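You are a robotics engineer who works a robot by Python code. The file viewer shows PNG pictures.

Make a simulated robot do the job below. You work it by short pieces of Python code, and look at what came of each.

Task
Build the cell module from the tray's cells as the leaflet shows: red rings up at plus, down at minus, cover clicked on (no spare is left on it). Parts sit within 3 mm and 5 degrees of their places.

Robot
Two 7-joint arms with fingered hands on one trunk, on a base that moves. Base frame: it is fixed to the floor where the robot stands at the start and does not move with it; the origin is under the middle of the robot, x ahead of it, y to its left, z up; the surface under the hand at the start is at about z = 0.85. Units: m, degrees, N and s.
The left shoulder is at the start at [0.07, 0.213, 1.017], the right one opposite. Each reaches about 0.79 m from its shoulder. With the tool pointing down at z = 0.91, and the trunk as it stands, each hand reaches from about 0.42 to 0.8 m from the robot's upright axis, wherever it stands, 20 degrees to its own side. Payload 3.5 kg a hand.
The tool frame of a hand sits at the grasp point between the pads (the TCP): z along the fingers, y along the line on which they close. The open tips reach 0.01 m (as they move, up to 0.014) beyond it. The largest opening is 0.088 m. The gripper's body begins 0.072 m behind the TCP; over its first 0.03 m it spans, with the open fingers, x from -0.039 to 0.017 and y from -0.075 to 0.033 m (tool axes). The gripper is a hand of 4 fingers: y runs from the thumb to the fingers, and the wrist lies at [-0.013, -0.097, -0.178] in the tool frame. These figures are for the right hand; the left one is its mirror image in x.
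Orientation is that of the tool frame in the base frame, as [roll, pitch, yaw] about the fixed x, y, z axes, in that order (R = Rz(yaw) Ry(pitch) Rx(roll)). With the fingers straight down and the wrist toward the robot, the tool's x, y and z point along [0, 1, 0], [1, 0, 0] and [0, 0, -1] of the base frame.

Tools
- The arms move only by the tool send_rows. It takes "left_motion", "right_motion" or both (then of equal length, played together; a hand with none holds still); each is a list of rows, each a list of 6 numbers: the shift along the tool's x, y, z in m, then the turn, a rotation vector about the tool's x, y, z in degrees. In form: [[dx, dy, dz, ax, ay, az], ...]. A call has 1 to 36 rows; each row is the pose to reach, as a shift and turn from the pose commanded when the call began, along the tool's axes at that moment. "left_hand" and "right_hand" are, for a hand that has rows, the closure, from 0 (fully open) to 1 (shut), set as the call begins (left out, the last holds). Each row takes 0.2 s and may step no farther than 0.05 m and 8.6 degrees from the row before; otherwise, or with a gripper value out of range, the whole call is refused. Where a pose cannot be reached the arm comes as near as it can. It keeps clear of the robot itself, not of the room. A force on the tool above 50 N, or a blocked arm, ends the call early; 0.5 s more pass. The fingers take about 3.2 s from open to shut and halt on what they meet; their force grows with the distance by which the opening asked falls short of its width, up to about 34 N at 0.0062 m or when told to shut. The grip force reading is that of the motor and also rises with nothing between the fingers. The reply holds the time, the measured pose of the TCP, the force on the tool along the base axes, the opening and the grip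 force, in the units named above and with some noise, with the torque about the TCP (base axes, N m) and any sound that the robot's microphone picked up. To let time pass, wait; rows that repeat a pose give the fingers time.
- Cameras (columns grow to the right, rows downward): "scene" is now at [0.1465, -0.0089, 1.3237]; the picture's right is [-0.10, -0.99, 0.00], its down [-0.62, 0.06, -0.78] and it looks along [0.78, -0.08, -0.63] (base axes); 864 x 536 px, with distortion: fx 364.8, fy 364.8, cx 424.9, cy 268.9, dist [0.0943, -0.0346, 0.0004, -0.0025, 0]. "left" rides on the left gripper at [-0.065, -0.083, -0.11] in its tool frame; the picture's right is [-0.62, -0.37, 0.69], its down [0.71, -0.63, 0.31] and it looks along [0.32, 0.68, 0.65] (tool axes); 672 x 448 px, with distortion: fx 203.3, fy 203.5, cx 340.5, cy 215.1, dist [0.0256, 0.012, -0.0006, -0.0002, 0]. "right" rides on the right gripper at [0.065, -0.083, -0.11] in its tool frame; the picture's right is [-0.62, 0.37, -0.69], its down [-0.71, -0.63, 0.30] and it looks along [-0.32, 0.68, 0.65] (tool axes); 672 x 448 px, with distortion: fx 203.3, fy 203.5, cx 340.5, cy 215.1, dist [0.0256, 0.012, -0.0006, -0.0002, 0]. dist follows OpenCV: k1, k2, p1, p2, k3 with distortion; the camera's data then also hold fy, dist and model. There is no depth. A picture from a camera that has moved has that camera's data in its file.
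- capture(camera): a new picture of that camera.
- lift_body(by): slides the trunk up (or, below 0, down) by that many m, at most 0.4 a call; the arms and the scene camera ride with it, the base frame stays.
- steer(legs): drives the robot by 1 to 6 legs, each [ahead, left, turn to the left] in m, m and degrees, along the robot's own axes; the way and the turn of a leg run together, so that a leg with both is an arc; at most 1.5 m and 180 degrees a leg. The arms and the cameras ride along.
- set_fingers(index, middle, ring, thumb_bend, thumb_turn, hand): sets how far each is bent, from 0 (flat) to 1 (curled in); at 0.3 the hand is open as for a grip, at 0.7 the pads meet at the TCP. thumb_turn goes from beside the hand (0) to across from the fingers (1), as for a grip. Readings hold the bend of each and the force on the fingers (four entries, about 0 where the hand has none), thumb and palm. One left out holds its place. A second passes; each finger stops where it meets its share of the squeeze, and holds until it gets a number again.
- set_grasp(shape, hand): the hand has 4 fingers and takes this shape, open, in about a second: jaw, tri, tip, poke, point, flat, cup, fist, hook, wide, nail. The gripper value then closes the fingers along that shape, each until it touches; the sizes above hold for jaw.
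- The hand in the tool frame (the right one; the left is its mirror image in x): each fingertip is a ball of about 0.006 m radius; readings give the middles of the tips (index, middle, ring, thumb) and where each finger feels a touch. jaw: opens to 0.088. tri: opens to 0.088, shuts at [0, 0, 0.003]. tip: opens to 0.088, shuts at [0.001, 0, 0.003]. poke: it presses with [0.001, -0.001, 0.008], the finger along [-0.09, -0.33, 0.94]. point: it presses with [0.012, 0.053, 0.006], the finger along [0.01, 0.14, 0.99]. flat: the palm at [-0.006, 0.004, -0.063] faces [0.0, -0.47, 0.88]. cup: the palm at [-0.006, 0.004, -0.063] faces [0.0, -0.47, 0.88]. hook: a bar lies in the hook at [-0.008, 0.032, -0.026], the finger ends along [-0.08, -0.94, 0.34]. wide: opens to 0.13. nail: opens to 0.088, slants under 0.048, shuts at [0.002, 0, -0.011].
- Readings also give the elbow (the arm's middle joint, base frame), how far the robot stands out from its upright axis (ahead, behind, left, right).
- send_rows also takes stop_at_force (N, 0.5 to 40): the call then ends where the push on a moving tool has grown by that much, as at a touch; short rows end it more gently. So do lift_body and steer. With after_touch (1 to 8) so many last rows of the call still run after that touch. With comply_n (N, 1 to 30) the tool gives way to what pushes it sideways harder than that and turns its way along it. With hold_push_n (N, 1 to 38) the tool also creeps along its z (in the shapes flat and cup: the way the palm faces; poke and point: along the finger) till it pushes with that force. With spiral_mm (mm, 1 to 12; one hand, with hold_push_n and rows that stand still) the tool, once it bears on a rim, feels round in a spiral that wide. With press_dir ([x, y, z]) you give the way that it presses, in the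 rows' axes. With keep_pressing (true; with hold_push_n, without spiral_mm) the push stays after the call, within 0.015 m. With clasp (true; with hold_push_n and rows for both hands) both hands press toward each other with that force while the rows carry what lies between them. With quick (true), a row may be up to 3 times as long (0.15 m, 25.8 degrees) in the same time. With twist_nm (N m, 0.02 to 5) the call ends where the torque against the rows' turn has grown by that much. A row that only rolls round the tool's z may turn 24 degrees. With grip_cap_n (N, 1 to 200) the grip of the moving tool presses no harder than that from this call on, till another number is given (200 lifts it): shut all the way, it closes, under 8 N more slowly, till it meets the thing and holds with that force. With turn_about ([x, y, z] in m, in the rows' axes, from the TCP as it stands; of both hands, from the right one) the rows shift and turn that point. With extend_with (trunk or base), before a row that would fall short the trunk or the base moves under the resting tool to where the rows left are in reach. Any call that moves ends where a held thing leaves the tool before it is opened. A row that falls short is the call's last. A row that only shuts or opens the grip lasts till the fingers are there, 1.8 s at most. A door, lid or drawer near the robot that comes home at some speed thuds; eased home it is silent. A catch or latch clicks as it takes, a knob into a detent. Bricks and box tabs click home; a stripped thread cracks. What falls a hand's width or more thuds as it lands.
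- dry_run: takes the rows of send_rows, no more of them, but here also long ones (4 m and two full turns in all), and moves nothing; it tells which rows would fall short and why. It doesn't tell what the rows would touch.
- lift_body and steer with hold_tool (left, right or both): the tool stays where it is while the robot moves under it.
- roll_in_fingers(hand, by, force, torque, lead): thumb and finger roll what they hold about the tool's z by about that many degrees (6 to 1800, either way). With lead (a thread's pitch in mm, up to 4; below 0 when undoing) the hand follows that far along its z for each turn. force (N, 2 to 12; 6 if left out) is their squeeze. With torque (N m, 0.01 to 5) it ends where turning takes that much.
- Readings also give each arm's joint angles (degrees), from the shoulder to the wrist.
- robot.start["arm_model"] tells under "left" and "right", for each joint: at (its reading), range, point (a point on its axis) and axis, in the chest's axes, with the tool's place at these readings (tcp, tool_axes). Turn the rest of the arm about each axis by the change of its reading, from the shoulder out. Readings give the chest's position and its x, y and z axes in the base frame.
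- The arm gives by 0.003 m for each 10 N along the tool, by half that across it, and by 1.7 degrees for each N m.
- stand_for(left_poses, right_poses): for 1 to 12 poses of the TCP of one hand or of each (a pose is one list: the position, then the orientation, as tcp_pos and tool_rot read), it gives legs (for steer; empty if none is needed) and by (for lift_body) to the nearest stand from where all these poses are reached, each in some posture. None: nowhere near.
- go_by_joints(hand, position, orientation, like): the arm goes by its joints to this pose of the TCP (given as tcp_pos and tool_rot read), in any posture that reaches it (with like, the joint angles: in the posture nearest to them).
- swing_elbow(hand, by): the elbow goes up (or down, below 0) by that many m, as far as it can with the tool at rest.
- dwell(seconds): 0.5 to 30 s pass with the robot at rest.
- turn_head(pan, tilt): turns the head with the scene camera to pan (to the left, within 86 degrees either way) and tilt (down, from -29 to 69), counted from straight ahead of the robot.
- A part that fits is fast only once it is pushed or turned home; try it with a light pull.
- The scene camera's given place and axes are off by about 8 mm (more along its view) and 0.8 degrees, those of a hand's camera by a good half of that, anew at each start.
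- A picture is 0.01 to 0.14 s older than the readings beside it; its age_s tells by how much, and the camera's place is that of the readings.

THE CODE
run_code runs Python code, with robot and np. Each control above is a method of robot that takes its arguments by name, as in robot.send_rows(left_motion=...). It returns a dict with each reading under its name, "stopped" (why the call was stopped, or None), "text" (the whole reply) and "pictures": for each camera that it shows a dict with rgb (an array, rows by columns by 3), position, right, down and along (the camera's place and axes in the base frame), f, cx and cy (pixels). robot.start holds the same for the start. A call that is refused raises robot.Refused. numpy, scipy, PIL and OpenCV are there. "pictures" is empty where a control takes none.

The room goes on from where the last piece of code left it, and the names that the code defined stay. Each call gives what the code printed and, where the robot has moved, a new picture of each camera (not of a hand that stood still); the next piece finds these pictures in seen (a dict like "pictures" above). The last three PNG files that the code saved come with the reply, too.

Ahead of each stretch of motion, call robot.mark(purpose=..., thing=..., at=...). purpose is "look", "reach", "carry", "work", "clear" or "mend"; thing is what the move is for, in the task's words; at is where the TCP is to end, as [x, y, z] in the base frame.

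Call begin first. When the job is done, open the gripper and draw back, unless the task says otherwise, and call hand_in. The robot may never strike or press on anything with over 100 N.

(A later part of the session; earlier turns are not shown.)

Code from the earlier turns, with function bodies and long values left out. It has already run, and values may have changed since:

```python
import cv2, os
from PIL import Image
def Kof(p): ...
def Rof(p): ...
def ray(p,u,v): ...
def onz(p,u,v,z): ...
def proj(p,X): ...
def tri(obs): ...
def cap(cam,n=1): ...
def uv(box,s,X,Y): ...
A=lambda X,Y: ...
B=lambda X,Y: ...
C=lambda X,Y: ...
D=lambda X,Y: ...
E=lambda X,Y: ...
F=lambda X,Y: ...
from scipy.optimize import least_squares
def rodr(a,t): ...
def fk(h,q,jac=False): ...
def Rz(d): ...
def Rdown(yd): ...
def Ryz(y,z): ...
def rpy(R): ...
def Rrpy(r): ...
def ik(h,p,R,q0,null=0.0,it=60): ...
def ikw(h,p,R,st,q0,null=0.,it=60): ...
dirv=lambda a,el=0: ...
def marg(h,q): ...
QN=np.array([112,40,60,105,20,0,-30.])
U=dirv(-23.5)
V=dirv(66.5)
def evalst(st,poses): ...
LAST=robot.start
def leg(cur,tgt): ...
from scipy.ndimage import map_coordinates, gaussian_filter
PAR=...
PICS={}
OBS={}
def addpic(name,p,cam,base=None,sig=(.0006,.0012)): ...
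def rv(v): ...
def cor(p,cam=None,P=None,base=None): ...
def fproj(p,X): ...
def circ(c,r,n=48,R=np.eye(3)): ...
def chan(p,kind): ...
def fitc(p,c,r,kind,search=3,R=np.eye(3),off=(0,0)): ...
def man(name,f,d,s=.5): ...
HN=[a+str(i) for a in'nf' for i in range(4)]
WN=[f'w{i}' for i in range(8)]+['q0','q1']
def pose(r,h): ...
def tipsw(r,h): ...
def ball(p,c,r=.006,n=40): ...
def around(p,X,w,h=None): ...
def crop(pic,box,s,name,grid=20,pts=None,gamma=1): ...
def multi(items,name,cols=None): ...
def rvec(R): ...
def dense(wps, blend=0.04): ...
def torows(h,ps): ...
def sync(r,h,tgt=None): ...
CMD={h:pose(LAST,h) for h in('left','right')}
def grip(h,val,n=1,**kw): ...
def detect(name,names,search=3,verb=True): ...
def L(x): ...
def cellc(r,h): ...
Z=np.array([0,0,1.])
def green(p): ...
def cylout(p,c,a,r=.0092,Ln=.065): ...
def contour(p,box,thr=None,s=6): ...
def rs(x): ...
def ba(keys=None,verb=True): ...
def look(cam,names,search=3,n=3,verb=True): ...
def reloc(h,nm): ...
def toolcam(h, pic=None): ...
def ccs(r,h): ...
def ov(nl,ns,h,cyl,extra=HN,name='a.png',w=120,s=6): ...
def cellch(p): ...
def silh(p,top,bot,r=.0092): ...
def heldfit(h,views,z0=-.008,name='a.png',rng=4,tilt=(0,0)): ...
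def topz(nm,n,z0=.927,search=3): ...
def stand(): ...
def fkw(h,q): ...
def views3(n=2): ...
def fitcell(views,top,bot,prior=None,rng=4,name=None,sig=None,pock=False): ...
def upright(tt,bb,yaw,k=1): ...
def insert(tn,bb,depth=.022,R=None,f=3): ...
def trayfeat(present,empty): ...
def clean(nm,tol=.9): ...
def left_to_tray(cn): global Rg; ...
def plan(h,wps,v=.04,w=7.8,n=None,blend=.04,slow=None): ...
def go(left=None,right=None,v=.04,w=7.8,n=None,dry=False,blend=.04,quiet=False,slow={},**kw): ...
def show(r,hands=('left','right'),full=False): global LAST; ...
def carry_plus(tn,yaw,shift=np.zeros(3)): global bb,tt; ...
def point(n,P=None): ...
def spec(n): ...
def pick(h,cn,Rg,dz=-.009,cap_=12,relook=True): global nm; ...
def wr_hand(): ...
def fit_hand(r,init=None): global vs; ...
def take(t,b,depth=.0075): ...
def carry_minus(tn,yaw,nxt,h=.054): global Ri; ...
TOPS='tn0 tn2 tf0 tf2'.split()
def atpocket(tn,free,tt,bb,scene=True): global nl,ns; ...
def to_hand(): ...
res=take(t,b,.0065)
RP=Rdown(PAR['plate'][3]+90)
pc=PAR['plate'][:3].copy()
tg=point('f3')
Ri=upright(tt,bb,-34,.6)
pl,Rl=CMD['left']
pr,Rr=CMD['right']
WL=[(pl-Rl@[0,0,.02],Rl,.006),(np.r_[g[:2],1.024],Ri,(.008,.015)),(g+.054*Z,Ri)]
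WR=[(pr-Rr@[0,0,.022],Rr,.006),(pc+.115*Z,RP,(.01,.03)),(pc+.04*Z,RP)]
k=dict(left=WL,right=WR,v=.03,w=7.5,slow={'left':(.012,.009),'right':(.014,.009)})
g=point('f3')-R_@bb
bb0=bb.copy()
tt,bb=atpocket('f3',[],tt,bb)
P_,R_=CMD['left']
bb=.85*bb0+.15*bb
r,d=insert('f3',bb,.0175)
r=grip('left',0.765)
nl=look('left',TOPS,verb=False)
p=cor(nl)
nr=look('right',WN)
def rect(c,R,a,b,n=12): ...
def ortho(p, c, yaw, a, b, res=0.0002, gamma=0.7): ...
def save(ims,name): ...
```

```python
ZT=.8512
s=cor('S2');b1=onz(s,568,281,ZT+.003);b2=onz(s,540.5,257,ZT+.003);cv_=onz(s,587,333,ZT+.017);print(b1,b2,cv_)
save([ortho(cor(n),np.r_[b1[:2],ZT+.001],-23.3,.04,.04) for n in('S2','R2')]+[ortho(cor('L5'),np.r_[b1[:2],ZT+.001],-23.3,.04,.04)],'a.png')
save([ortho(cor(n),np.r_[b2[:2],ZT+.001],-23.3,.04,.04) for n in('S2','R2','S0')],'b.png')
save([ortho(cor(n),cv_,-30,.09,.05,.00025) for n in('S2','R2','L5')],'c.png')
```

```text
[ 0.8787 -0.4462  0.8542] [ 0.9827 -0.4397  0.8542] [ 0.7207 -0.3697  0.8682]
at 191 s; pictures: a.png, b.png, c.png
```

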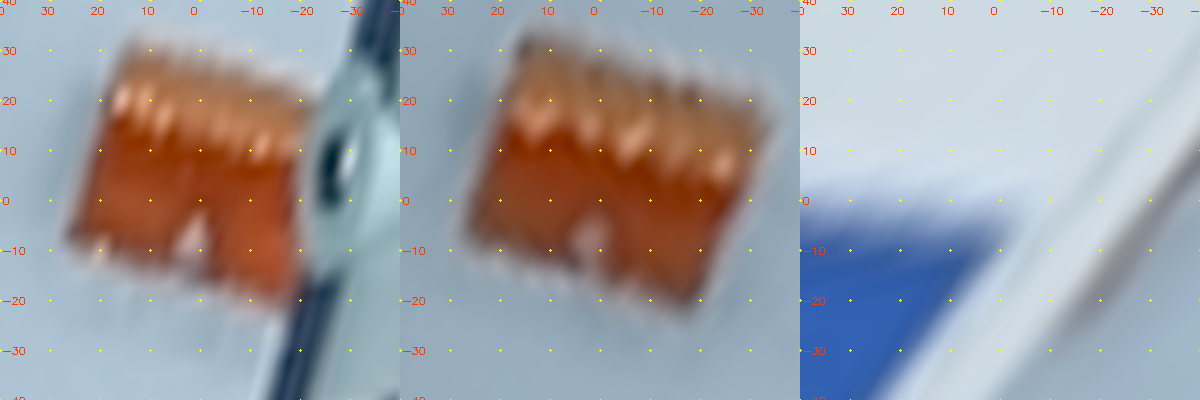

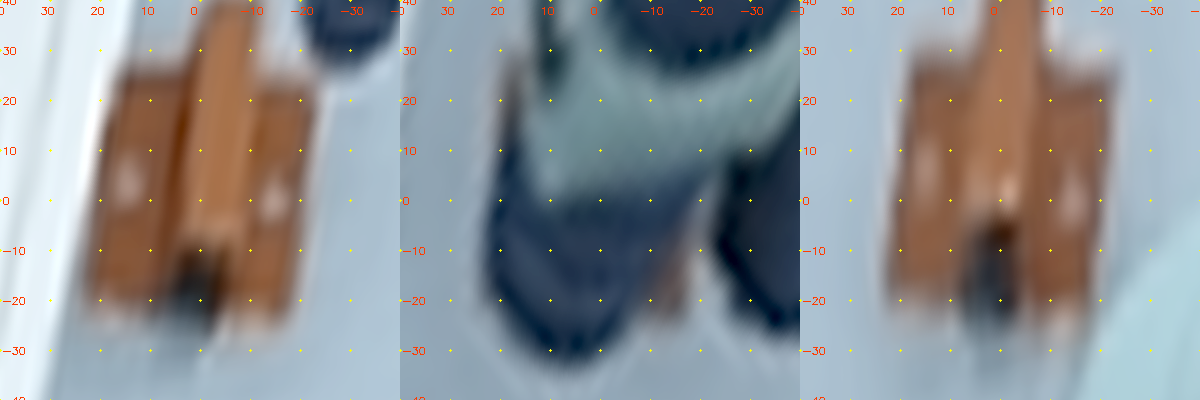

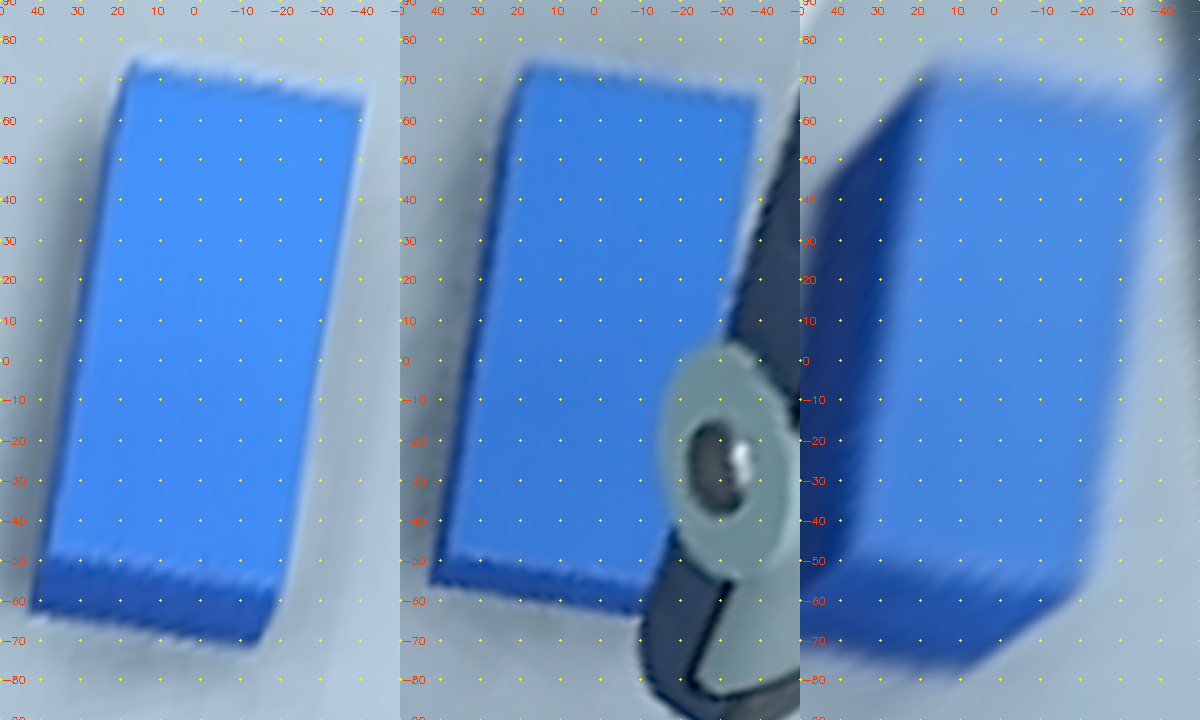

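```python
LTR,e=tri([(cor('S0'),545.5,108),(cor('R0'),486,109),(cor('S2'),542.5,188),(cor('R2'),411,160),(cor('R_23'),569,135.5)]);print(LTR,np.round(e,4))
LBR,e=tri([(cor('S0'),505.7,259),(cor('R0'),327.5,179),(cor('S2'),521,345),(cor('R2'),260,243)]);print(LBR,np.round(e,4))
LTL,e=tri([(cor('S0'),361,88),(cor('L0'),291.5,32),(cor('S2'),325,171),(cor('L2'),330.5,103)]);print(LTL,np.round(e,4))
LBL,e=tri([(cor('S0'),340.5,217),(cor('L0'),355.5,130.5),(cor('S2'),318.5,316),(cor('L2'),404.5,192)]);print(LBL,np.round(e,4))
uvz=lambda p:np.array([p@U,p@V,p[2]]).round(3)
print([uvz(p) for p in(LTR,LBR,LTL,LBL,onz(cor('S0'),527,217,ZT))])
LEAF=np.array([LBR+(LTR-LBR)*a+(LBL-LBR)*b for a in np.linspace(0,1,30) for b in np.linspace(0,1,30)])
def segd(P,a,b):
    t=np.clip((P-a)@(b-a)/((b-a)@(b-a)),0,1);return np.linalg.norm(P-a-t[:,None]*(b-a),axis=1).min()
def leafclr(p,R,pts,h='right'):
    s=1 if h=='right' else -1;cam=p+R@[.065*s,-.088,-.117]
    return min(segd(LEAF,pts[1],pts[3])-.06,segd(LEAF,pts[3],pts[4])-.048,segd(LEAF,pts[4],pts[5])-.042,segd(LEAF,pts[5],p+R@[0,0,-.06])-.04,segd(LEAF,pts[6],cam)-.027,segd(LEAF,p+R@[0,.03,-.06],p+R@[0,.03,0])-.025)
b1=np.array([.8825,-.4505,ZT]);b2=np.array([.9843,-.4404,ZT]);cvp=np.array([.7278,-.3744,ZT]);HCn=PAR['hold'][:3].copy();HY=PAR['hold'][3];MT=np.r_[HCn[:2],.9305]
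PS_={'plateP':(MT,Rdown(HY)),'plateUp':(MT+.06*Z,Rdown(HY)),'b1':(b1+.012*Z,Rdown(-39)),'b1P':(MT+.012*Z+.0226*V,Rdown(HY+90)),'b2':(b2+.012*Z,Rdown(-31)),'b2x':(b2+.012*Z,Rdown(59)),'b2P':(MT+.012*Z-.0226*V,Rdown(HY)),'cov':(cvp+.012*Z,Rdown(51))}
def ev(st,names=PS_):
    o=[]
    for n in names:
        p,R=PS_[n];q,e,pts=ikw('right',p,R,st,QN,1.,30);o.append(f"{n}:{(marg('right',q) if e<1e-3 else -e*1000):.0f}/{leafclr(p,R,pts)*1000:.0f}")
    return ' '.join(o)
for u in(.22,.27):
  for v in(.10,.18,.26,.32):
    for hd in(-10,5,20):
        p=u*U+v*V;print(u,v,hd,ev((p[0],p[1],hd,1.117)))
```

```text
[ 0.8742 -0.3132  1.1169] [0.0002 0.0018 0.0015 0.0013 0.0013]
[ 0.7447 -0.2384  0.857 ] [0.0009 0.0011 0.0017 0.0013]
[1.0881 0.0489 1.115 ] [0.0005 0.0024 0.0012 0.0032]
[0.9583 0.1253 0.8543] [0.0002 0.0005 0.0003 0.0005]
[array([0.927, 0.061, 1.117]), array([0.778, 0.078, 0.857]), array([0.978, 0.479, 1.115]), array([0.829, 0.497, 0.854]), array([0.977, 0.055, 0.851])]
0.22 0.1 -10 plateP:-114/135 plateUp:-119/165 b1:35/50 b1P:-60/174 b2:-59/46 b2x:-148/122 b2P:-91/138 cov:47/73
0.22 0.1 5 plateP:-43/135 plateUp:-47/165 b1:45/50 b1P:10/174 b2:-15/32 b2x:-112/131 b2P:-30/138 cov:34/73
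0.22 0.1 20 plateP:0/135 plateUp:0/165 b1:26/50 b1P:36/174 b2:36/12 b2x:-100/126 b2P:3/138 cov:37/73
0.22 0.18 -10 plateP:-47/135 plateUp:-49/165 b1:40/50 b1P:5/174 b2:-53/36 b2x:-158/107 b2P:-33/138 cov:45/73
0.22 0.18 5 plateP:0/135 plateUp:0/165 b1:44/50 b1P:29/174 b2:-14/26 b2x:-129/99 b2P:1/138 cov:23/73
0.22 0.18 20 plateP:13/135 plateUp:13/165 b1:28/50 b1P:47/174 b2:32/6 b2x:-124/111 b2P:16/138 cov:29/73
0.22 0.26 -10 plateP:0/135 plateUp:0/165 b1:35/50 b1P:23/174 b2:-59/26 b2x:-172/87 b2P:0/138 cov:46/73
0.22 0.26 5 plateP:10/135 plateUp:12/165 b1:46/50 b1P:44/174 b2:-22/13 b2x:-153/80 b2P:14/138 cov:14/73
0.22 0.26 20 plateP:21/135 plateUp:20/165 b1:31/50 b1P:30/174 b2:10/3 b2x:-147/66 b2P:21/138 cov:31/73
0.22 0.32 -10 plateP:6/135 plateUp:8/165 b1:21/50 b1P:34/174 b2:-69/17 b2x:-180/71 b2P:10/138 cov:45/73
0.22 0.32 5 plateP:18/135 plateUp:19/165 b1:42/50 b1P:34/174 b2:-38/6 b2x:-160/71 b2P:20/138 cov:8/73
0.22 0.32 20 plateP:16/135 plateUp:17/165 b1:34/50 b1P:21/174 b2:-22/-8 b2x:-160/58 b2P:11/138 cov:39/73
0.27 0.1 -10 plateP:-109/135 plateUp:-108/165 b1:44/50 b1P:-50/174 b2:-12/39 b2x:-99/132 b2P:-91/138 cov:46/73
0.27 0.1 5 plateP:-50/135 plateUp:-52/165 b1:39/50 b1P:12/174 b2:44/15 b2x:-64/115 b2P:-37/138 cov:29/73
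0.27 0.1 20 plateP:0/135 plateUp:-1/165 b1:17/50 b1P:35/174 b2:39/27 b2x:-36/113 b2P:0/138 cov:30/73
0.27 0.18 -10 plateP:-55/135 plateUp:-54/165 b1:47/50 b1P:8/174 b2:-9/30 b2x:-106/112 b2P:-41/138 cov:39/73
0.27 0.18 5 plateP:-5/135 plateUp:-4/165 b1:33/50 b1P:29/174 b2:45/12 b2x:-78/96 b2P:0/138 cov:23/73
0.27 0.18 20 plateP:8/135 plateUp:10/165 b1:23/50 b1P:39/174 b2:37/29 b2x:-64/79 b2P:12/138 cov:22/73
0.27 0.26 -10 plateP:-9/135 plateUp:-4/165 b1:50/50 b1P:24/174 b2:-15/16 b2x:-115/83 b2P:0/138 cov:34/73
0.27 0.26 5 plateP:6/135 plateUp:9/165 b1:33/50 b1P:37/174 b2:39/5 b2x:-104/85 b2P:10/138 cov:22/73
0.27 0.26 20 plateP:18/135 plateUp:17/165 b1:30/50 b1P:22/172 b2:38/20 b2x:-97/47 b2P:18/138 cov:25/73
0.27 0.32 -10 plateP:3/135 plateUp:6/165 b1:53/50 b1P:35/174 b2:-24/8 b2x:-143/63 b2P:7/138 cov:40/73
0.27 0.32 5 plateP:14/135 plateUp:17/165 b1:35/50 b1P:25/174 b2:29/-2 b2x:-132/67 b2P:18/138 cov:23/73
0.27 0.32 20 plateP:11/135 plateUp:12/165 b1:35/50 b1P:12/159 b2:33/-3 b2x:-100/43 b2P:5/138 cov:31/73
at 191 s; pictures: none, as the robot has not moved
```

```python
p=cor('L3')
for z in(.2,.3):print([ (Rz(-14).T@(onz(p,*q,z)-[.2173,.1392,0])).round(3) for q in[(598,144),(583,147),(497,200)]])
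PLK=.655*U+.655*V+.90*Z;RLK=Rdown(-66)
ST2=(*(.25*U+.23*V)[:2],18,1.117);print(ST2,ikw('left',PLK,RLK,ST2,QN,1.)[:2],ev(ST2))
robot.mark(purpose='clear',thing='cells in the holder',at=L(PLK))
pl,Rl=CMD['left'];WL=[(pl+.065*Z,Rl,.025),(PLK+.075*Z,RLK,.04),(PLK,RLK)];gpl=np.r_[pc[:2],.8605]
assert go(left=WL,right=[(gpl+.022*Z,RP)],dry=True)
r=go(left=WL,right=[(gpl+.022*Z,RP)],v=.035)
robot.mark(purpose='reach',thing='top plate',at=L(gpl))
r=go(right=[(gpl,RP)],v=.006,stop_at_force=3)
if r['stopped'] is None:
    r=grip('right',0.42,grip_cap_n=16)
nr=look('right','w0 w1 w2 w4 w5 q0'.split());clean(nr);print(PAR['j'+nr])
```

```text
[array([-0.086, -0.102,  0.2  ]), array([-0.073, -0.123,  0.2  ]), array([ 0.157, -0.209,  0.2  ])]
[array([-0.034, -0.079,  0.3  ]), array([-0.022, -0.098,  0.3  ]), array([ 0.181, -0.174,  0.3  ])]
(np.float64(0.3209773044490877), np.float64(0.111236549877267), 18, 1.117) (array([113.3652,  10.5649,  29.2326,  65.9276,  -8.3529, -45.3391, -76.1027]), np.float64(6.202170226858203e-16)) plateP:15/135 plateUp:17/165 b1:28/50 b1P:33/174 b2:41/8 b2x:-106/78 b2P:18/138 cov:25/73
12 rows: every row is in reach
  err left [-1.3  0.7 -2.3] [-0.31 -0.03  0.3 ]
  err right [-2.3  1.5  1.6] [-0.31  0.05  0.25]
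t 194.4 stopped None
  left [0.8606, 0.3402, 0.8977] [179.7, 0.1, 24.3] F [0.0, -0.1, 0.0] op 0.0223 gf 0.1 ff [0.0, 0.0, 0.1, 0.0, 0.0, 0.0] q [124.0, 48.5, 25.0, 75.4, 13.1, -40.8, -92.0]
  right [0.5538, -0.1563, 0.8841] [-179.7, 0.1, 152.6] F [0.9, 1.0, 0.6] op 0.0772 gf 0.1 ff [0.0, 0.1, 0.1, 0.1, 0.1, 0.1] q [131.5, 64.9, 38.2, 123.6, 34.8, -19.5, -106.2]
  err right [-0.1 -0.1  0.6] [-0.22  0.23  0.35]
t 195.9 stopped None
  right [0.556, -0.1579, 0.8611] [-179.7, -0.1, 152.7] F [0.1, 0.0, 0.4] op 0.0772 gf 0.0 ff [0.0, 0.0, 0.0, 0.0, 0.0, 0.0] q [127.4, 63.8, 37.0, 121.9, 31.5, -17.6, -108.4]
  err right [ 1.7  0.2 -0.4] [-0.29 -0.02  0.07]
t 197.4 stopped None
  right [0.5577, -0.1576, 0.8604] [-179.6, 0.1, 152.6] F [-0.4, 0.2, -0.1] op 0.0553 gf 16.0 ff [7.6, 7.9, 0.0, 0.0, 15.1, 0.0] q [127.3, 63.8, 37.0, 121.9, 31.3, -17.5, -108.5]
   left_mean force [-0.03, -0.09, 0.06]
   right_mean force [0.07, -0.12, 0.15]
   right_touch [[0.0076, 0.0286, 0.0032], [-0.0071, 0.0289, 0.0044], None, [0.0006, -0.0303, 0.0017]]
  tips [[0.007, 0.0328, 0.0028], [-0.0072, 0.0333, 0.0031], [-0.021, -0.0045, -0.0521], [0.0001, -0.0344, 0.0035]]
R_64 w0(1.6,0.4 r6.6 s2.6) w1(1.5,0.3 r6.5 s2.1) w2(1.4,0.2 r6.6 s1.7) w4(2.5,0.3 r6.6 s2.1) w5(2.2,0.1 r6.6 s1.7) q0(2.4,0.8 r4.4 s3.4)
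  kept ['w0', 'w1', 'w2', 'w4', 'w5', 'q0']
[-0.0016 -0.0002 -0.      0.0003  0.0004 -0.0006]
at 197 s; pictures: scene, right, left
```

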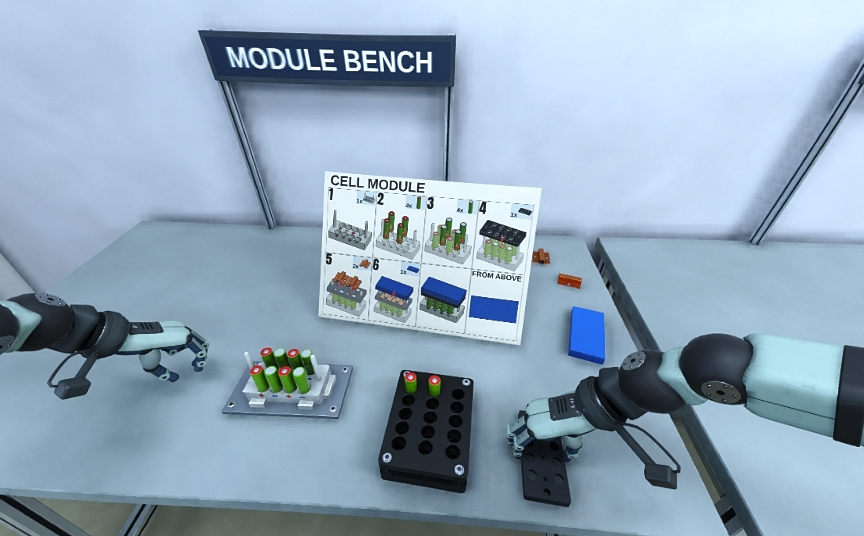

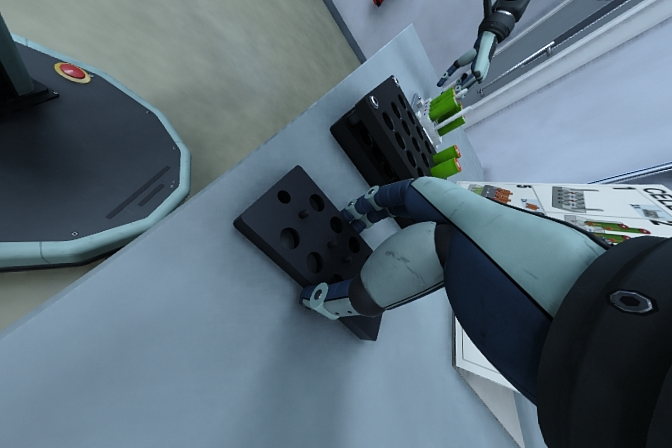

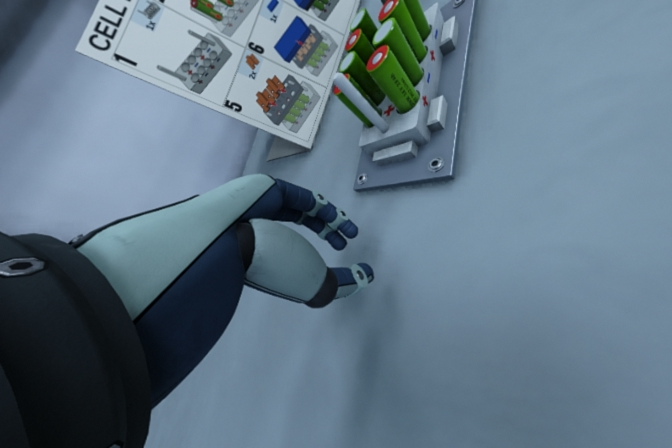

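```python
def camat(h,p,R):
    q=dict(toolcam(h));q.update(position=p+R@q['position'],right=R@q['right'],down=R@q['down'],along=R@q['along']);return q
box=np.array([MT+a*.062*V+b*.03*U+c*Z for a in(-1,1) for b in(-1,1) for c in(0,.04)])
for yw,du,dv,z in[(-66,0,0,.9),(-85,-.01,-.01,.93),(-100,-.03,-.02,.93),(-75,0,0,.95)]:
    P_=(.655+du)*U+(.655+dv)*V+z*Z;q=fproj(camat('left',P_,Rdown(yw)),box);print(yw,q.min(0).round(),q.max(0).round(),uvz(camat('left',P_,Rdown(yw))['position']),ikw('left',P_,Rdown(yw),ST2,QN,1.)[:2])
# keep fixed features of the fixture for later stands
ns=look('scene',TOPS+['c14','c24'],verb=False);clean(ns);SREF=ns
sc={'sNL':[('S2',uv((215,340),9,149,575)),('L_18',(373,322)),('R_23',(97,152.5)),('R_24',(169.5,129.5))],'sNR':[('S2',uv((215,340),9,1065,615)),('L5',(401.3,292.5)),('R_23',(248,233))],'sFR':[('S2',uv((215,340),9,1174,264)),('L5',(353,288)),('R_23',(277.5,196))]}
for k,o in sc.items():
    X,e=tri([(cor(a),*b) for a,b in o]);print(k,Rz(HY).T@(X-HCn),np.round(e,4))
```

```text
-66 [ 282. -181.] [419. 117.] [0.555 0.664 1.008] (array([113.3652,  10.5649,  29.2326,  65.9276,  -8.3529, -45.3391, -76.1027]), np.float64(6.202170226858203e-16))
-85 [283.  21.] [362. 172.] [0.554 0.686 1.038] (array([112.2985,   6.6647,  23.1274,  55.3052, -28.2895, -62.2815, -73.7061]), np.float64(3.6187441524314515e-14))
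-100 [257.  88.] [329. 209.] [0.547 0.698 1.038] (array([110.6557,   6.131 ,  23.4585,  52.7341, -34.1149, -71.9177, -80.1982]), np.float64(1.7838928957889991e-13))
-75 [320. -11.] [404. 157.] [0.558 0.679 1.058] (array([115.7291,   7.8588,  24.5368,  58.0705, -22.2193, -57.6514, -69.6788]), np.float64(8.307901612362841e-15))
  kept ['tn0', 'tn2', 'tf2', 'c14', 'c24']
sNL [-0.0392  0.0829 -0.0195] [0.0008 0.0006 0.0004 0.0002]
sNR [-0.0379 -0.0842 -0.0205] [0.0002 0.0001 0.0003]
sFR [ 0.0377 -0.0849 -0.02  ] [0.0001 0.0001 0.0002]
at 197 s; pictures: none, as the robot has not moved
```

```python
PLK=.645*U+.645*V+.93*Z;RLK=Rdown(-85)
cur=LAST['robot x, y, heading'];dR=Rz(cur[2]-ST2[2])
pre=np.r_[cur[:2],0]+dR@(np.r_[MT[:2],.995]-np.r_[ST2[:2],0]);Rpre=dR@Rdown(HY);print(uvz(pre))
robot.mark(purpose='carry',thing='top plate',at=L(MT-.003*Z))
pr,Rr=CMD['right'];k=dict(left=[(PLK,RLK)],right=[(pr+.11*Z,Rr,.04),(pre,Rpre)],v=.03,w=7.5,slow={'right':(.012,.008)})
assert go(dry=True,**k);r=go(**k)
def plateloc(n):
    if n[0]=='w':k=int(n[1]);return np.array([(k%4-1.5)*PAR['hg'][0],PAR['hg'][1]*(.5 if k<4 else -.5),0])
    return np.array([PAR['post'][0]*(1 if n=='q1' else -1),0,0])
def fitplate(p,c0,R0_,names,search=4,sp=(.001,.001,.0012),sr=.04):
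    x=np.zeros(6)
    for it in range(2):
        c,R=c0+x[:3],rv(x[3:])@R0_;ob={}
        for n in names:
            rr=spec(n)[0];u,r2,s=fitc(p,c+R@plateloc(n),rr,'dark',search if it==0 else 1,R);u2,r3,s2=fitc(p,c+R@plateloc(n),rr,'light',search if it==0 else 1,R)
            if it:print(n,round(r2*1e3,1),round(s,1),round(r3*1e3,1),round(s2,1),end='; ')
            if abs(r2/rr-1)<.06 and s>1.3:ob[n]=u
        f=lambda x:np.r_[((fproj(p,np.array([c0+x[:3]+rv(x[3:])@R0_@plateloc(n) for n in ob]))-np.array(list(ob.values())))/.25).ravel() if ob else [],x[:3]/sp,x[3:]/sr]
        x=least_squares(f,x,x_scale=[.001]*3+[.01]*3,loss='soft_l1').x
    print(list(ob),'shift',(x[:3]*1e3).round(1),'rot',np.degrees(x[3:]).round(2));return c0+x[:3],rv(x[3:])@R0_
RPT=np.diag([-1.,1,-1])
cT,RT_=fitplate(toolcam('right',PICS[nr]),np.array([0,-.0005,-.0033]),RPT,'w0 w1 w2 w4 w5 q0'.split())
b=cap('right',4);p=toolcam('right',b)
def plateov(p,c,R):return np.vstack([fproj(p,circ(c+R@plateloc(n),spec(n)[0],20,R)) for n in WN]+[fproj(p,rect(c-k*R[:,2],R,.062,.0298,20)) for k in(0,.012)])
multi([(PICS[nr],(220,150,400,350),4,plateov(p,cT,RT_),.6),(p,(220,150,400,350),4,plateov(p,cT,RT_),.6)],'a.png')
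```

```text
[0.626 0.219 0.995]
23 rows: every row is in reach
  err left [-0.2 -0.1 -1.1] [-0.13  0.29  0.1 ]
  err right [-1.4 -1.7 -0.8] [0.08 0.06 0.27]
t 203.2 stopped None
  left [0.8485, 0.3342, 0.9289] [179.9, 0.3, 5.1] F [0.1, -0.1, 0.1] op 0.0223 gf 0.1 ff [0.0, 0.0, 0.1, 0.1, 0.0, 0.1] q [125.1, 43.1, 21.5, 68.8, 9.4, -58.5, -102.1]
  right [0.6597, -0.0506, 0.9942] [-179.9, 0.0, 35.0] F [0.1, 0.2, -0.3] op 0.0551 gf 16.2 ff [7.7, 7.6, 0.0, 0.0, 15.3, 0.0] q [143.8, -3.4, 52.2, 108.8, 69.1, -17.7, 47.5]
   right_touch [[0.0071, 0.029, 0.0036], [-0.0067, 0.0289, 0.0036], None, [-0.0005, -0.0297, 0.0022]]
w0 6.7 2.6 6.8 -0.5; w1 6.6 2.1 1.5 0.7; w2 6.6 1.7 3.1 0.4; w4 6.7 2.1 7.4 0.0; w5 6.7 1.7 8.3 0.1; q0 4.5 3.3 3.9 0.6; ['w0', 'w1', 'w2', 'w4', 'w5', 'q0'] shift [-0.3  0.9 -0.2] rot [-0.02  0.07  0.06]
at 203 s; pictures: scene, right, left, a.png
```

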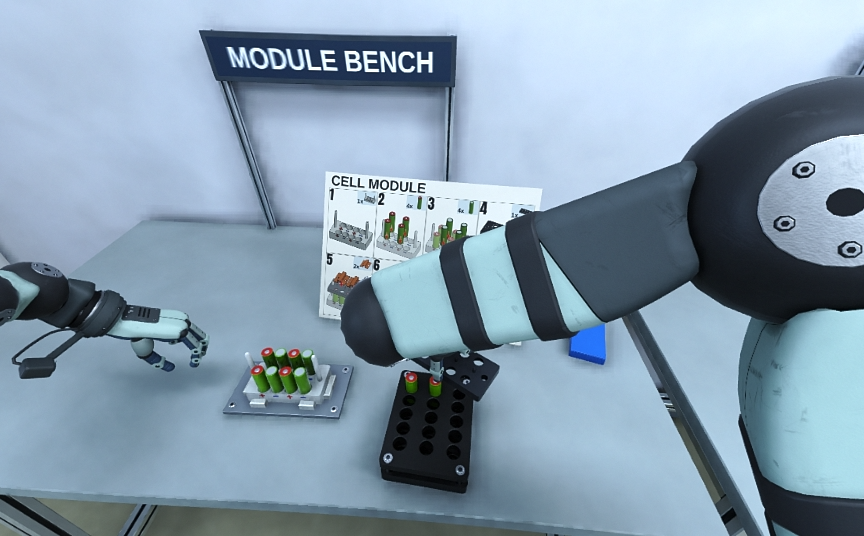

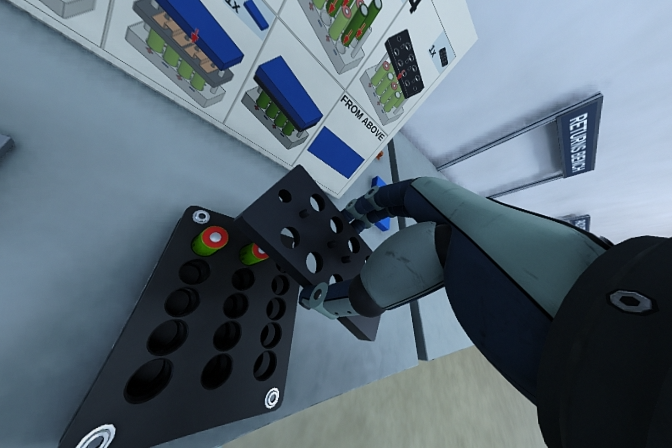

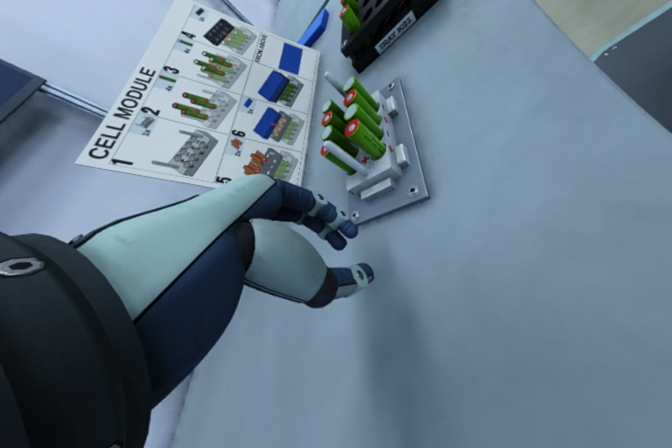

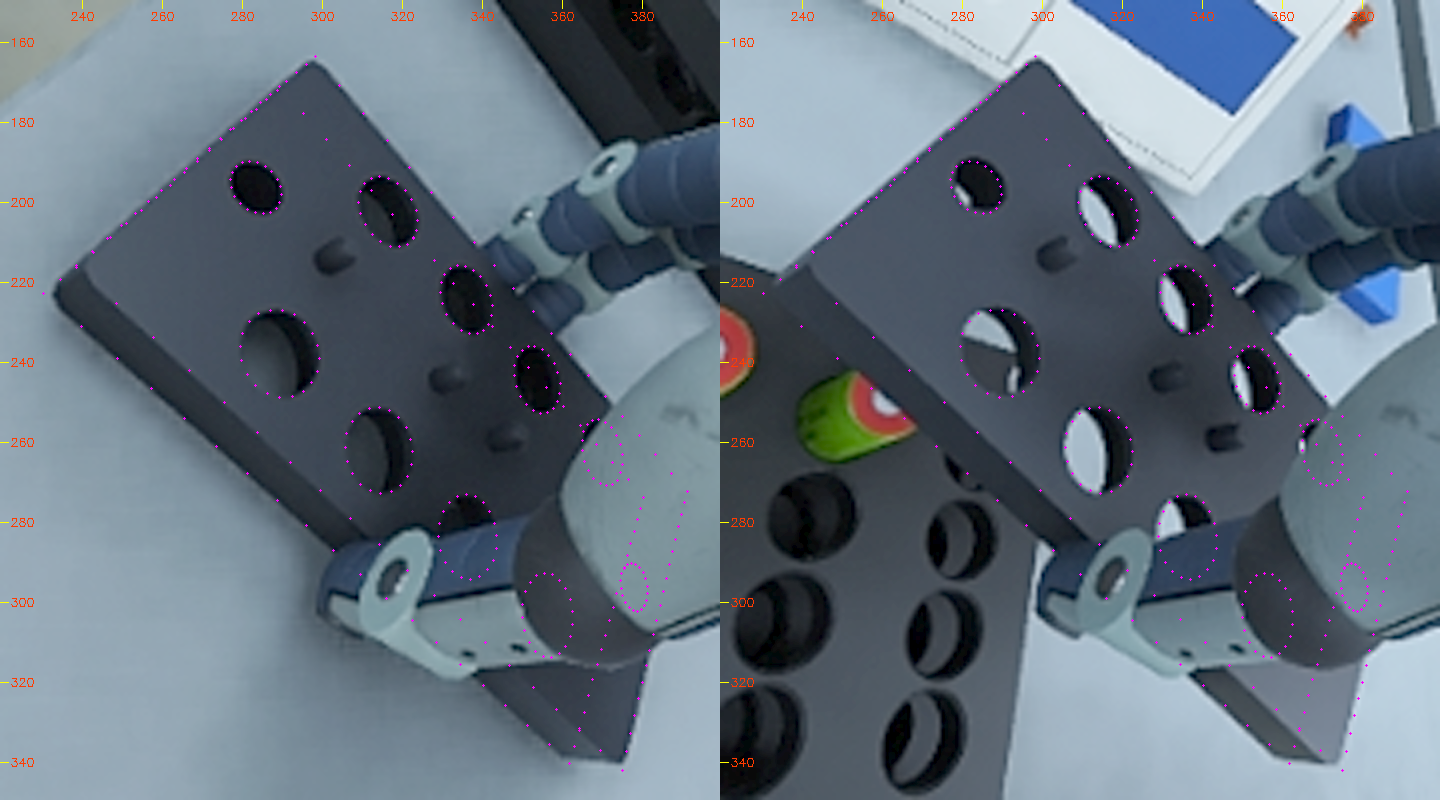

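```python
r=robot.steer(legs=[leg(LAST['robot x, y, heading'],ST2[:3])],hold_tool='left');show(r);sync(r,'left');sync(r,'right');print(r['robot x, y, heading'],r['chest position'],uvz(CMD['right'][0]))
nr=look('right',TOPS,5);nl=look('left',TOPS,5);ns=look('scene',TOPS+['c14','c24'],5)
def modov(p):return np.vstack([fproj(p,circ(point('t'+n),.0092,20)) for n in HN]+[fproj(p,circ(HCn+s*.0532*dirv(HY+90)+.0622*Z,.003,12)) for s in(1,-1)]+[fproj(p,rect(HCn,Rz(HY),.03,.062,20))])
multi([(p,around(p,[MT,HCn],170,170),3,modov(p)) for p in map(cor,(nr,nl,ns))],'a.png')
```

```text
t 208.3 stopped None
  left [0.8468, 0.3351, 0.9302] [179.9, -0.1, 4.8] F [0.8, 0.4, -0.1] op 0.0223 gf 0.1 ff [0.0, 0.0, 0.0, 0.0, 0.0, 0.0] q [114.8, 11.6, 36.2, 64.1, 0.8, -60.5, -95.6]
  right [0.7993, 0.1828, 0.9962] [-179.9, -0.1, 66.6] F [0.5, -0.1, -1.2] op 0.0542 gf 15.9 ff [7.2, 8.4, 0.1, 0.0, 15.4, 0.1] q [143.8, -3.7, 52.2, 108.3, 69.4, -18.2, 47.6]
   right_touch [[0.008, 0.0285, 0.0028], [-0.0069, 0.0289, 0.0033], None, [-0.0014, -0.0315, 0.0024]]
[0.3275, 0.1095, 18.0] [0.331, 0.1122, 1.1175] [0.66  0.486 0.996]
R_66 tn0(0.7,0.2 r3.8 s5.6) tn2(0.4,0.1 r3.8 s5.6) Xtf0(-5.8,9.3 r1.9 s0.6) Xtf2(2.6,-4.1 r3.5 s0.1)
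L_67 tn0(-0.7,0.3 r3.8 s4.6) tn2(-0.5,0.3 r3.7 s4.5) Xtf0(1.7,-5.3 r2.7 s3.4) tf2(0.1,-0.3 r3.6 s4.2)
S_68 tn0(-0.3,0.5 r3.6 s5.8) tn2(-0.4,0.4 r3.6 s5.5) tf0(0.9,-5.2 r3.7 s3.3) Xtf2(2.8,-4.7 r1.4 s6.0) c14(0.5,0.7 r8.9 s5.6) c24(0.3,0.3 r9.3 s6.5)
at 208 s; pictures: scene, right, a.png
```

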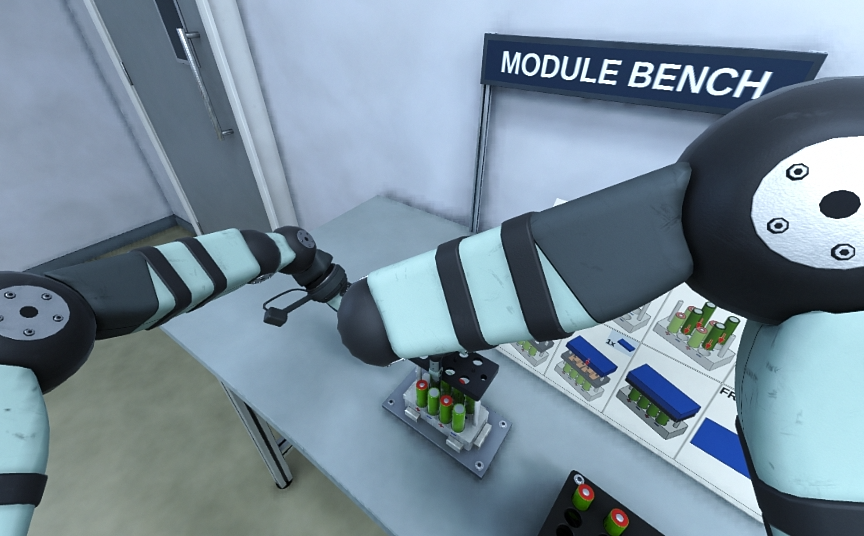

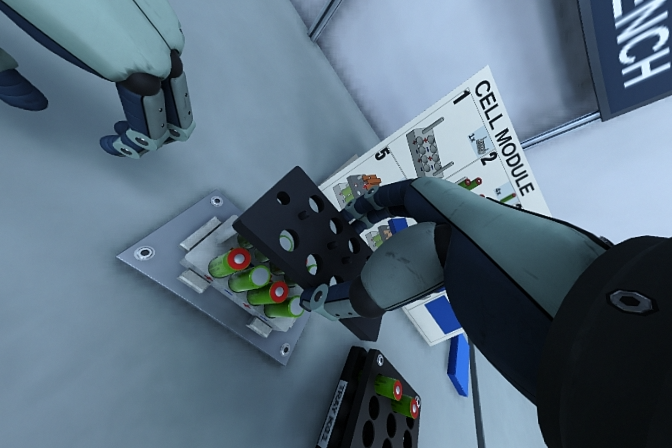

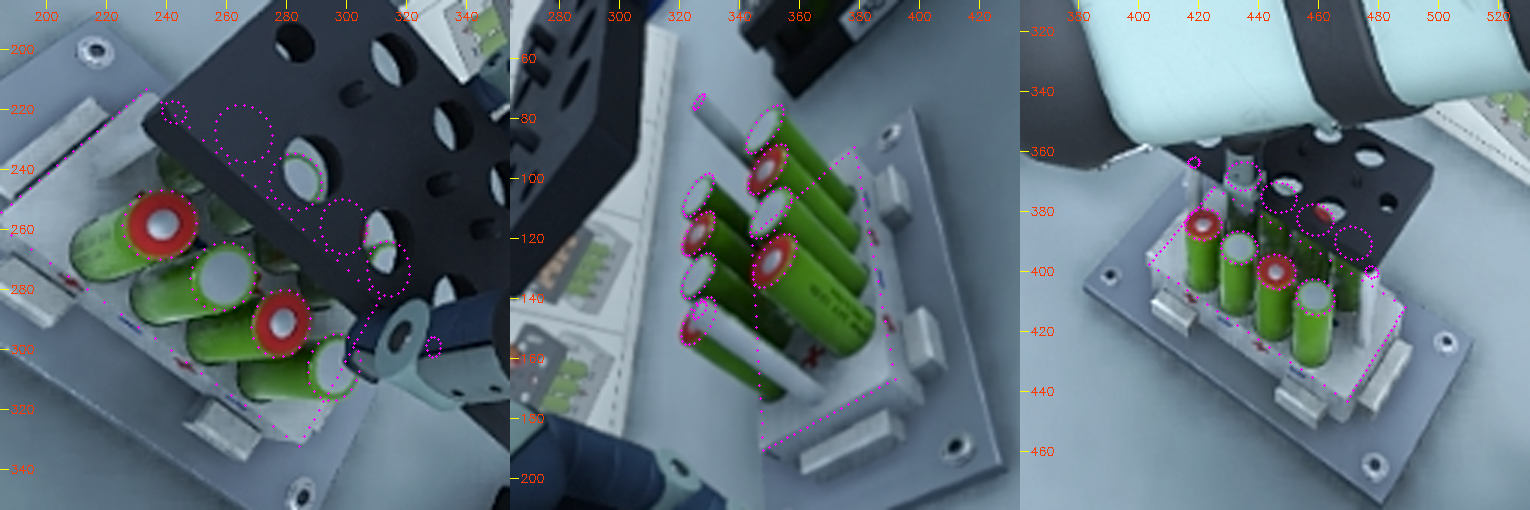

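```python
OBS[ns].pop('tf0',None)
for n_ in(nr,nl,ns):clean(n_)
SCR=['sNL','sNR','sFL','sFR']
for k in SCR:PAR[k]=HCn+Rz(HY)@np.array([.038*(1 if k[1]=='F' else -1)-.0004,.084*(1 if k[2]=='L' else -1)-.0006,-.020])
_spec2=spec
def spec(n):return (.0024,'dark') if n[0]=='s' else _spec2(n)
def screws(nm,search=2,verb=False):
    p=cor(nm);H,W=p['rgb'].shape[:2];o={}
    for k in SCR:
        X=PAR[k];c=fproj(p,X)[0]
        if (X-p['position'])@p['along']<.04 or c.min()<8 or c[0]>W-8 or c[1]>H-8:continue
        u,rr,s=fitc(p,X,.0024,'dark',search)
        if s>3 and .0016<rr<.0032 and np.linalg.norm(u-c)<search+1:o[k]=u
        if verb:print(nm,k,(u-c).round(1),round(rr*1e3,1),round(s,1))
    return o
cand=[n for n in PICS if '_' in n and sum(k[0] in'nft' for k in OBS[n])>=2];so={n:screws(n) for n in cand}
for k in SCR:
    ob=[(cor(n),o[k]) for n,o in so.items() if k in o]
    s=least_squares(lambda X:np.concatenate([fproj(p,X)[0]-u for p,u in ob])/.3,PAR[k],x_scale=.001,loss='soft_l1');PAR[k]=s.x;print(k,len(ob),Rz(HY).T@(s.x-HCn),np.std(s.fun)*.3)
def lookm(cam,feat=TOPS,search=3):
    n=look(cam,feat,search,verb=False);OBS[n].update({k:(u,.35) for k,u in screws(n,search).items()});clean(n,1.);return n
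OBS[nr].update({k:(u,.35) for k,u in screws(nr).items()});clean(nr,1.);reloc('right',nr)
def edgefit(views,c0,R0_,model,sp=(.002,.002,.002),sr=(.03,.03,.03),rngs=(3,1.5),thr=10,verb=True):
    # model(view,c,R)->(points,tangents) in the object's frame
    x=np.zeros(6);ims=[gaussian_filter(np.sqrt(p['rgb'].astype(float))*16,(.5,.5,0)) for p in views]
    for rg in rngs:
        c,R=c0+x[:3],rv(x[3:])@R0_;E=[]
        for p,im in zip(views,ims):
            X,T=model(p,c,R);q=fproj(p,c+X@R.T);t=fproj(p,c+(X+1e-4*T)@R.T)-q;n=np.c_[t[:,1],-t[:,0]];n/=np.linalg.norm(n,axis=1)[:,None]
            ts=np.arange(-rg-.75,rg+.76,.125);pts=q[:,None]+ts[None,:,None]*n[:,None]
            v=np.stack([map_coordinates(im[...,k],[pts[...,1],pts[...,0]],order=1,mode='nearest') for k in range(3)],-1)
            g=np.linalg.norm(v[:,12:]-v[:,:-12],axis=2)/1.73;k=g.argmax(1);ok=(g.max(1)>thr)&(k>0)&(k<g.shape[1]-1)
            E.append((X[ok],(q+ts[k+6][:,None]*n)[ok],n[ok]))
        def f(x):
            o=[x[:3]/sp,x[3:]/sr];c,R=c0+x[:3],rv(x[3:])@R0_
            for p,(X,u,n) in zip(views,E):
                if len(X):d=((fproj(p,c+X@R.T)-u)*n).sum(1)/.4;o.append(.6*np.sign(d)*np.sqrt(np.log1p(d*d)))
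            return np.concatenate(o)
        s=least_squares(f,x,x_scale=[.001]*3+[.01]*3);x=s.x
    sd=np.sqrt(np.diag(np.linalg.inv(s.jac.T@s.jac)))
    if verb:print('  edges',[len(e[0]) for e in E],'shift',(x[:3]*1e3).round(1),'rot',np.degrees(x[3:]).round(2),'sd',(sd[:3]*1e3).round(1),np.degrees(sd[3:]).round(2))
    return c0+x[:3],rv(x[3:])@R0_
def boxedges(o,lo,hi,step=.003,m=.003):
    X=[];T=[]
    for a in range(3):
        b,c=[k for k in range(3) if k!=a]
        for sb in(0,1):
            for sc_ in(0,1):
                vb=(o[b]>hi[b]) if sb else (o[b]<lo[b]);vc=(o[c]>hi[c]) if sc_ else (o[c]<lo[c])
                if not(vb or vc) or (a==2 and vb and vc):continue
                for t in np.arange(lo[a]+m,hi[a]-m+1e-6,step):
                    q=np.zeros(3);q[a]=t;q[b]=(lo,hi)[sb][b];q[c]=(lo,hi)[sc_][c];X.append(q);T.append(np.eye(3)[a])
    return X,T
def platemodel(p,c,R):
    o=R.T@(p['position']-c);X,T=boxedges(o,(-.062,-.0298,-.012),(.062,.0298,0))
    for n in WN:
        for a in np.linspace(0,2*np.pi,14,endpoint=False):X.append(plateloc(n)+spec(n)[0]*np.array([np.cos(a),np.sin(a),0]));T.append([-np.sin(a),np.cos(a),0])
    return np.array(X),np.array(T)
cT,RT_=edgefit([toolcam('right',PICS[nr]),toolcam('right',b)],cT,RT_,platemodel,sp=(.001,.0007,.001))
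RG=Rz(HY-90)
def toolfor(c,R):Rt=R@RT_.T;return c-Rt@cT,Rt
gp_,Rg_=toolfor(np.r_[HCn[:2],.961],RG)
r=go(right=[(gp_+.018*Z,Rg_,.01),(gp_,Rg_)],v=.012)
def measure(model,name='a.png',w=170,s=3,feat=TOPS,cams=('right','left','scene')):
    global VN,cT,RT_
    VN=[lookm(c,feat) for c in cams];reloc('right',VN[0]);P_,R_=CMD['right'];vs=[cor(n) for n in VN]
    c,R=edgefit(vs,P_+R_@cT,R_@RT_,model,sp=(.001,.001,.001));cT,RT_=R_.T@(c-P_),R_.T@R
    multi([(p,around(p,[c,HCn],w,w),s,np.vstack([fproj(p,c+model(p,c,R)[0]@R.T)]+[fproj(p,circ(HCn+s_*.0532*dirv(HY+90)+.0622*Z,.003,12)) for s_ in(1,-1)]),.65) for p in vs],name)
    return c,R
c,R=measure(platemodel);print('plate-holder',(Rz(HY).T@(c-HCn)*1e3).round(1),np.degrees(Rz(HY).T@rvec(R@RG.T)).round(2))
```

```text
kept ['tn0', 'tn2']
  kept ['tn0', 'tn2', 'tf2']
  kept ['tn0', 'tn2', 'c14', 'c24']
sNL 37 [-0.0383  0.084  -0.0197] 0.26056412159768144
sNR 32 [-0.0383 -0.0841 -0.0193] 0.4443372608694334
sFL 9 [ 0.038   0.0841 -0.02  ] 0.31868558774426936
sFR 35 [ 0.0382 -0.0843 -0.0198] 0.205047077609654
  kept ['tn0', 'tn2', 'sNL', 'sNR', 'sFL']
  reloc [ 0.   0.4 -0.1] vs reading [ 0.   0.4 -0.1]
  edges [164, 229] shift [ 0.2 -0.4 -0.2] rot [0.05 0.7  0.48] sd [0.1 0.1 0.1] [0.18 0.16 0.11]
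  err right [-1.8  0.6 -0.7] [ 0.06  0.21 -0.17]
t 210.0 stopped None
  right [0.7952, 0.1876, 0.9566] [-179.8, 0.8, 67.1] F [-0.1, -0.8, -0.6] op 0.0541 gf 15.1 ff [6.6, 8.4, 0.0, 0.0, 15.1, 0.1] q [138.9, -6.4, 50.6, 108.7, 67.8, -14.3, 51.1]
   right_touch [[0.0086, 0.0293, 0.0032], [-0.007, 0.0292, 0.0025], None, [-0.0003, -0.0313, 0.0026]]
  kept ['sNL', 'sNR', 'sFL']
  kept ['sNL', 'sNR', 'sFL']
  kept ['sNL', 'sNR', 'sFR']
  reloc [-0.7  1.2 -1.5] vs reading [-0.7  1.2 -1.5]
  edges [215, 265, 143] shift [ 0.5 -0.7  0.8] rot [-0.69  0.69  0.39] sd [0.1 0.1 0.1] [0.1  0.13 0.09]
plate-holder [-2.2  0.2 78.1] [-0.88  0.63  0.25]
at 210 s; pictures: scene, right, a.png
```

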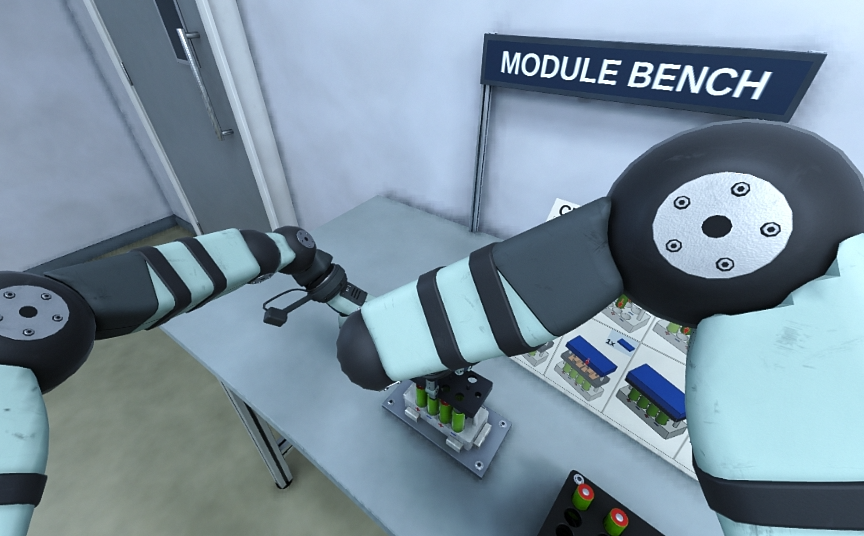

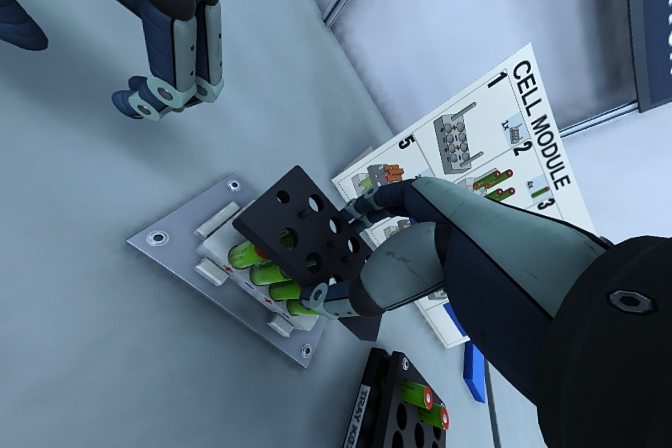

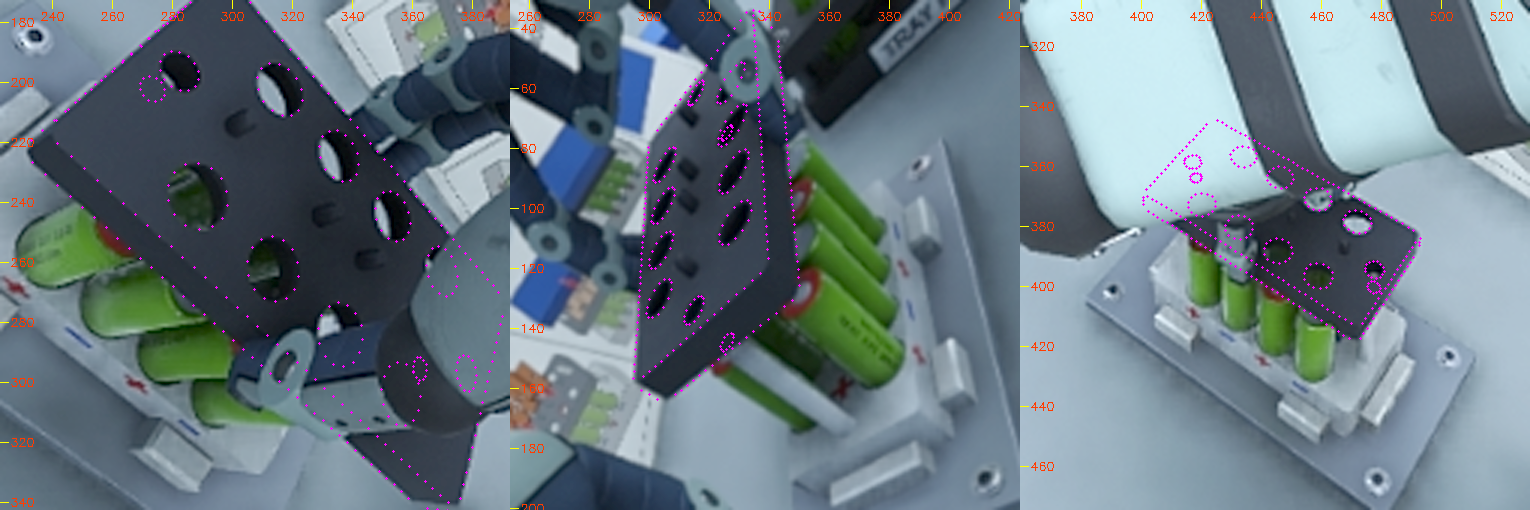

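```python
gp_,Rg_=toolfor(np.r_[HCn[:2],.9575],RG)
r=go(right=[(gp_,Rg_,.001),(gp_-.029*Z,Rg_)],v=.003,stop_at_force=4)
c,R=measure(platemodel);print('plate-holder',(Rz(HY).T@(c-HCn)*1e3).round(1),np.degrees(Rz(HY).T@rvec(R@RG.T)).round(2))
```

```text
err right [ 1.6 -1.4  3.5] [-0.07 -0.1   0.22]
t 212.9 stopped None
  right [0.7981, 0.1864, 0.9274] [179.5, -0.1, 67.1] F [-0.1, 0.6, 1.6] op 0.0545 gf 16.4 ff [7.0, 7.9, 0.0, 0.0, 15.4, 0.0] q [135.0, -7.6, 48.5, 109.9, 66.4, -9.2, 54.9]
   right_touch [[0.0077, 0.0286, 0.0033], [-0.0068, 0.029, 0.0029], None, [0.0003, -0.0309, 0.002]]
  kept ['tn0', 'tf0', 'tf2', 'sNL', 'sNR', 'sFL']
  kept ['tn0', 'sNL', 'sNR', 'sFL']
  kept ['tn2', 'sNR', 'sFR']
  reloc [-0.4  0.9 -1.6] vs reading [-0.4  0.9 -1.6]
  edges [194, 210, 137] shift [-0.8  0.1 -0.6] rot [ 0.23 -0.11 -0.31] sd [0.1 0.1 0.1] [0.12 0.17 0.09]
plate-holder [ 0.4 -0.3 48.2] [ 0.14 -0.07 -0.02]
at 213 s; pictures: scene, right, a.png
```

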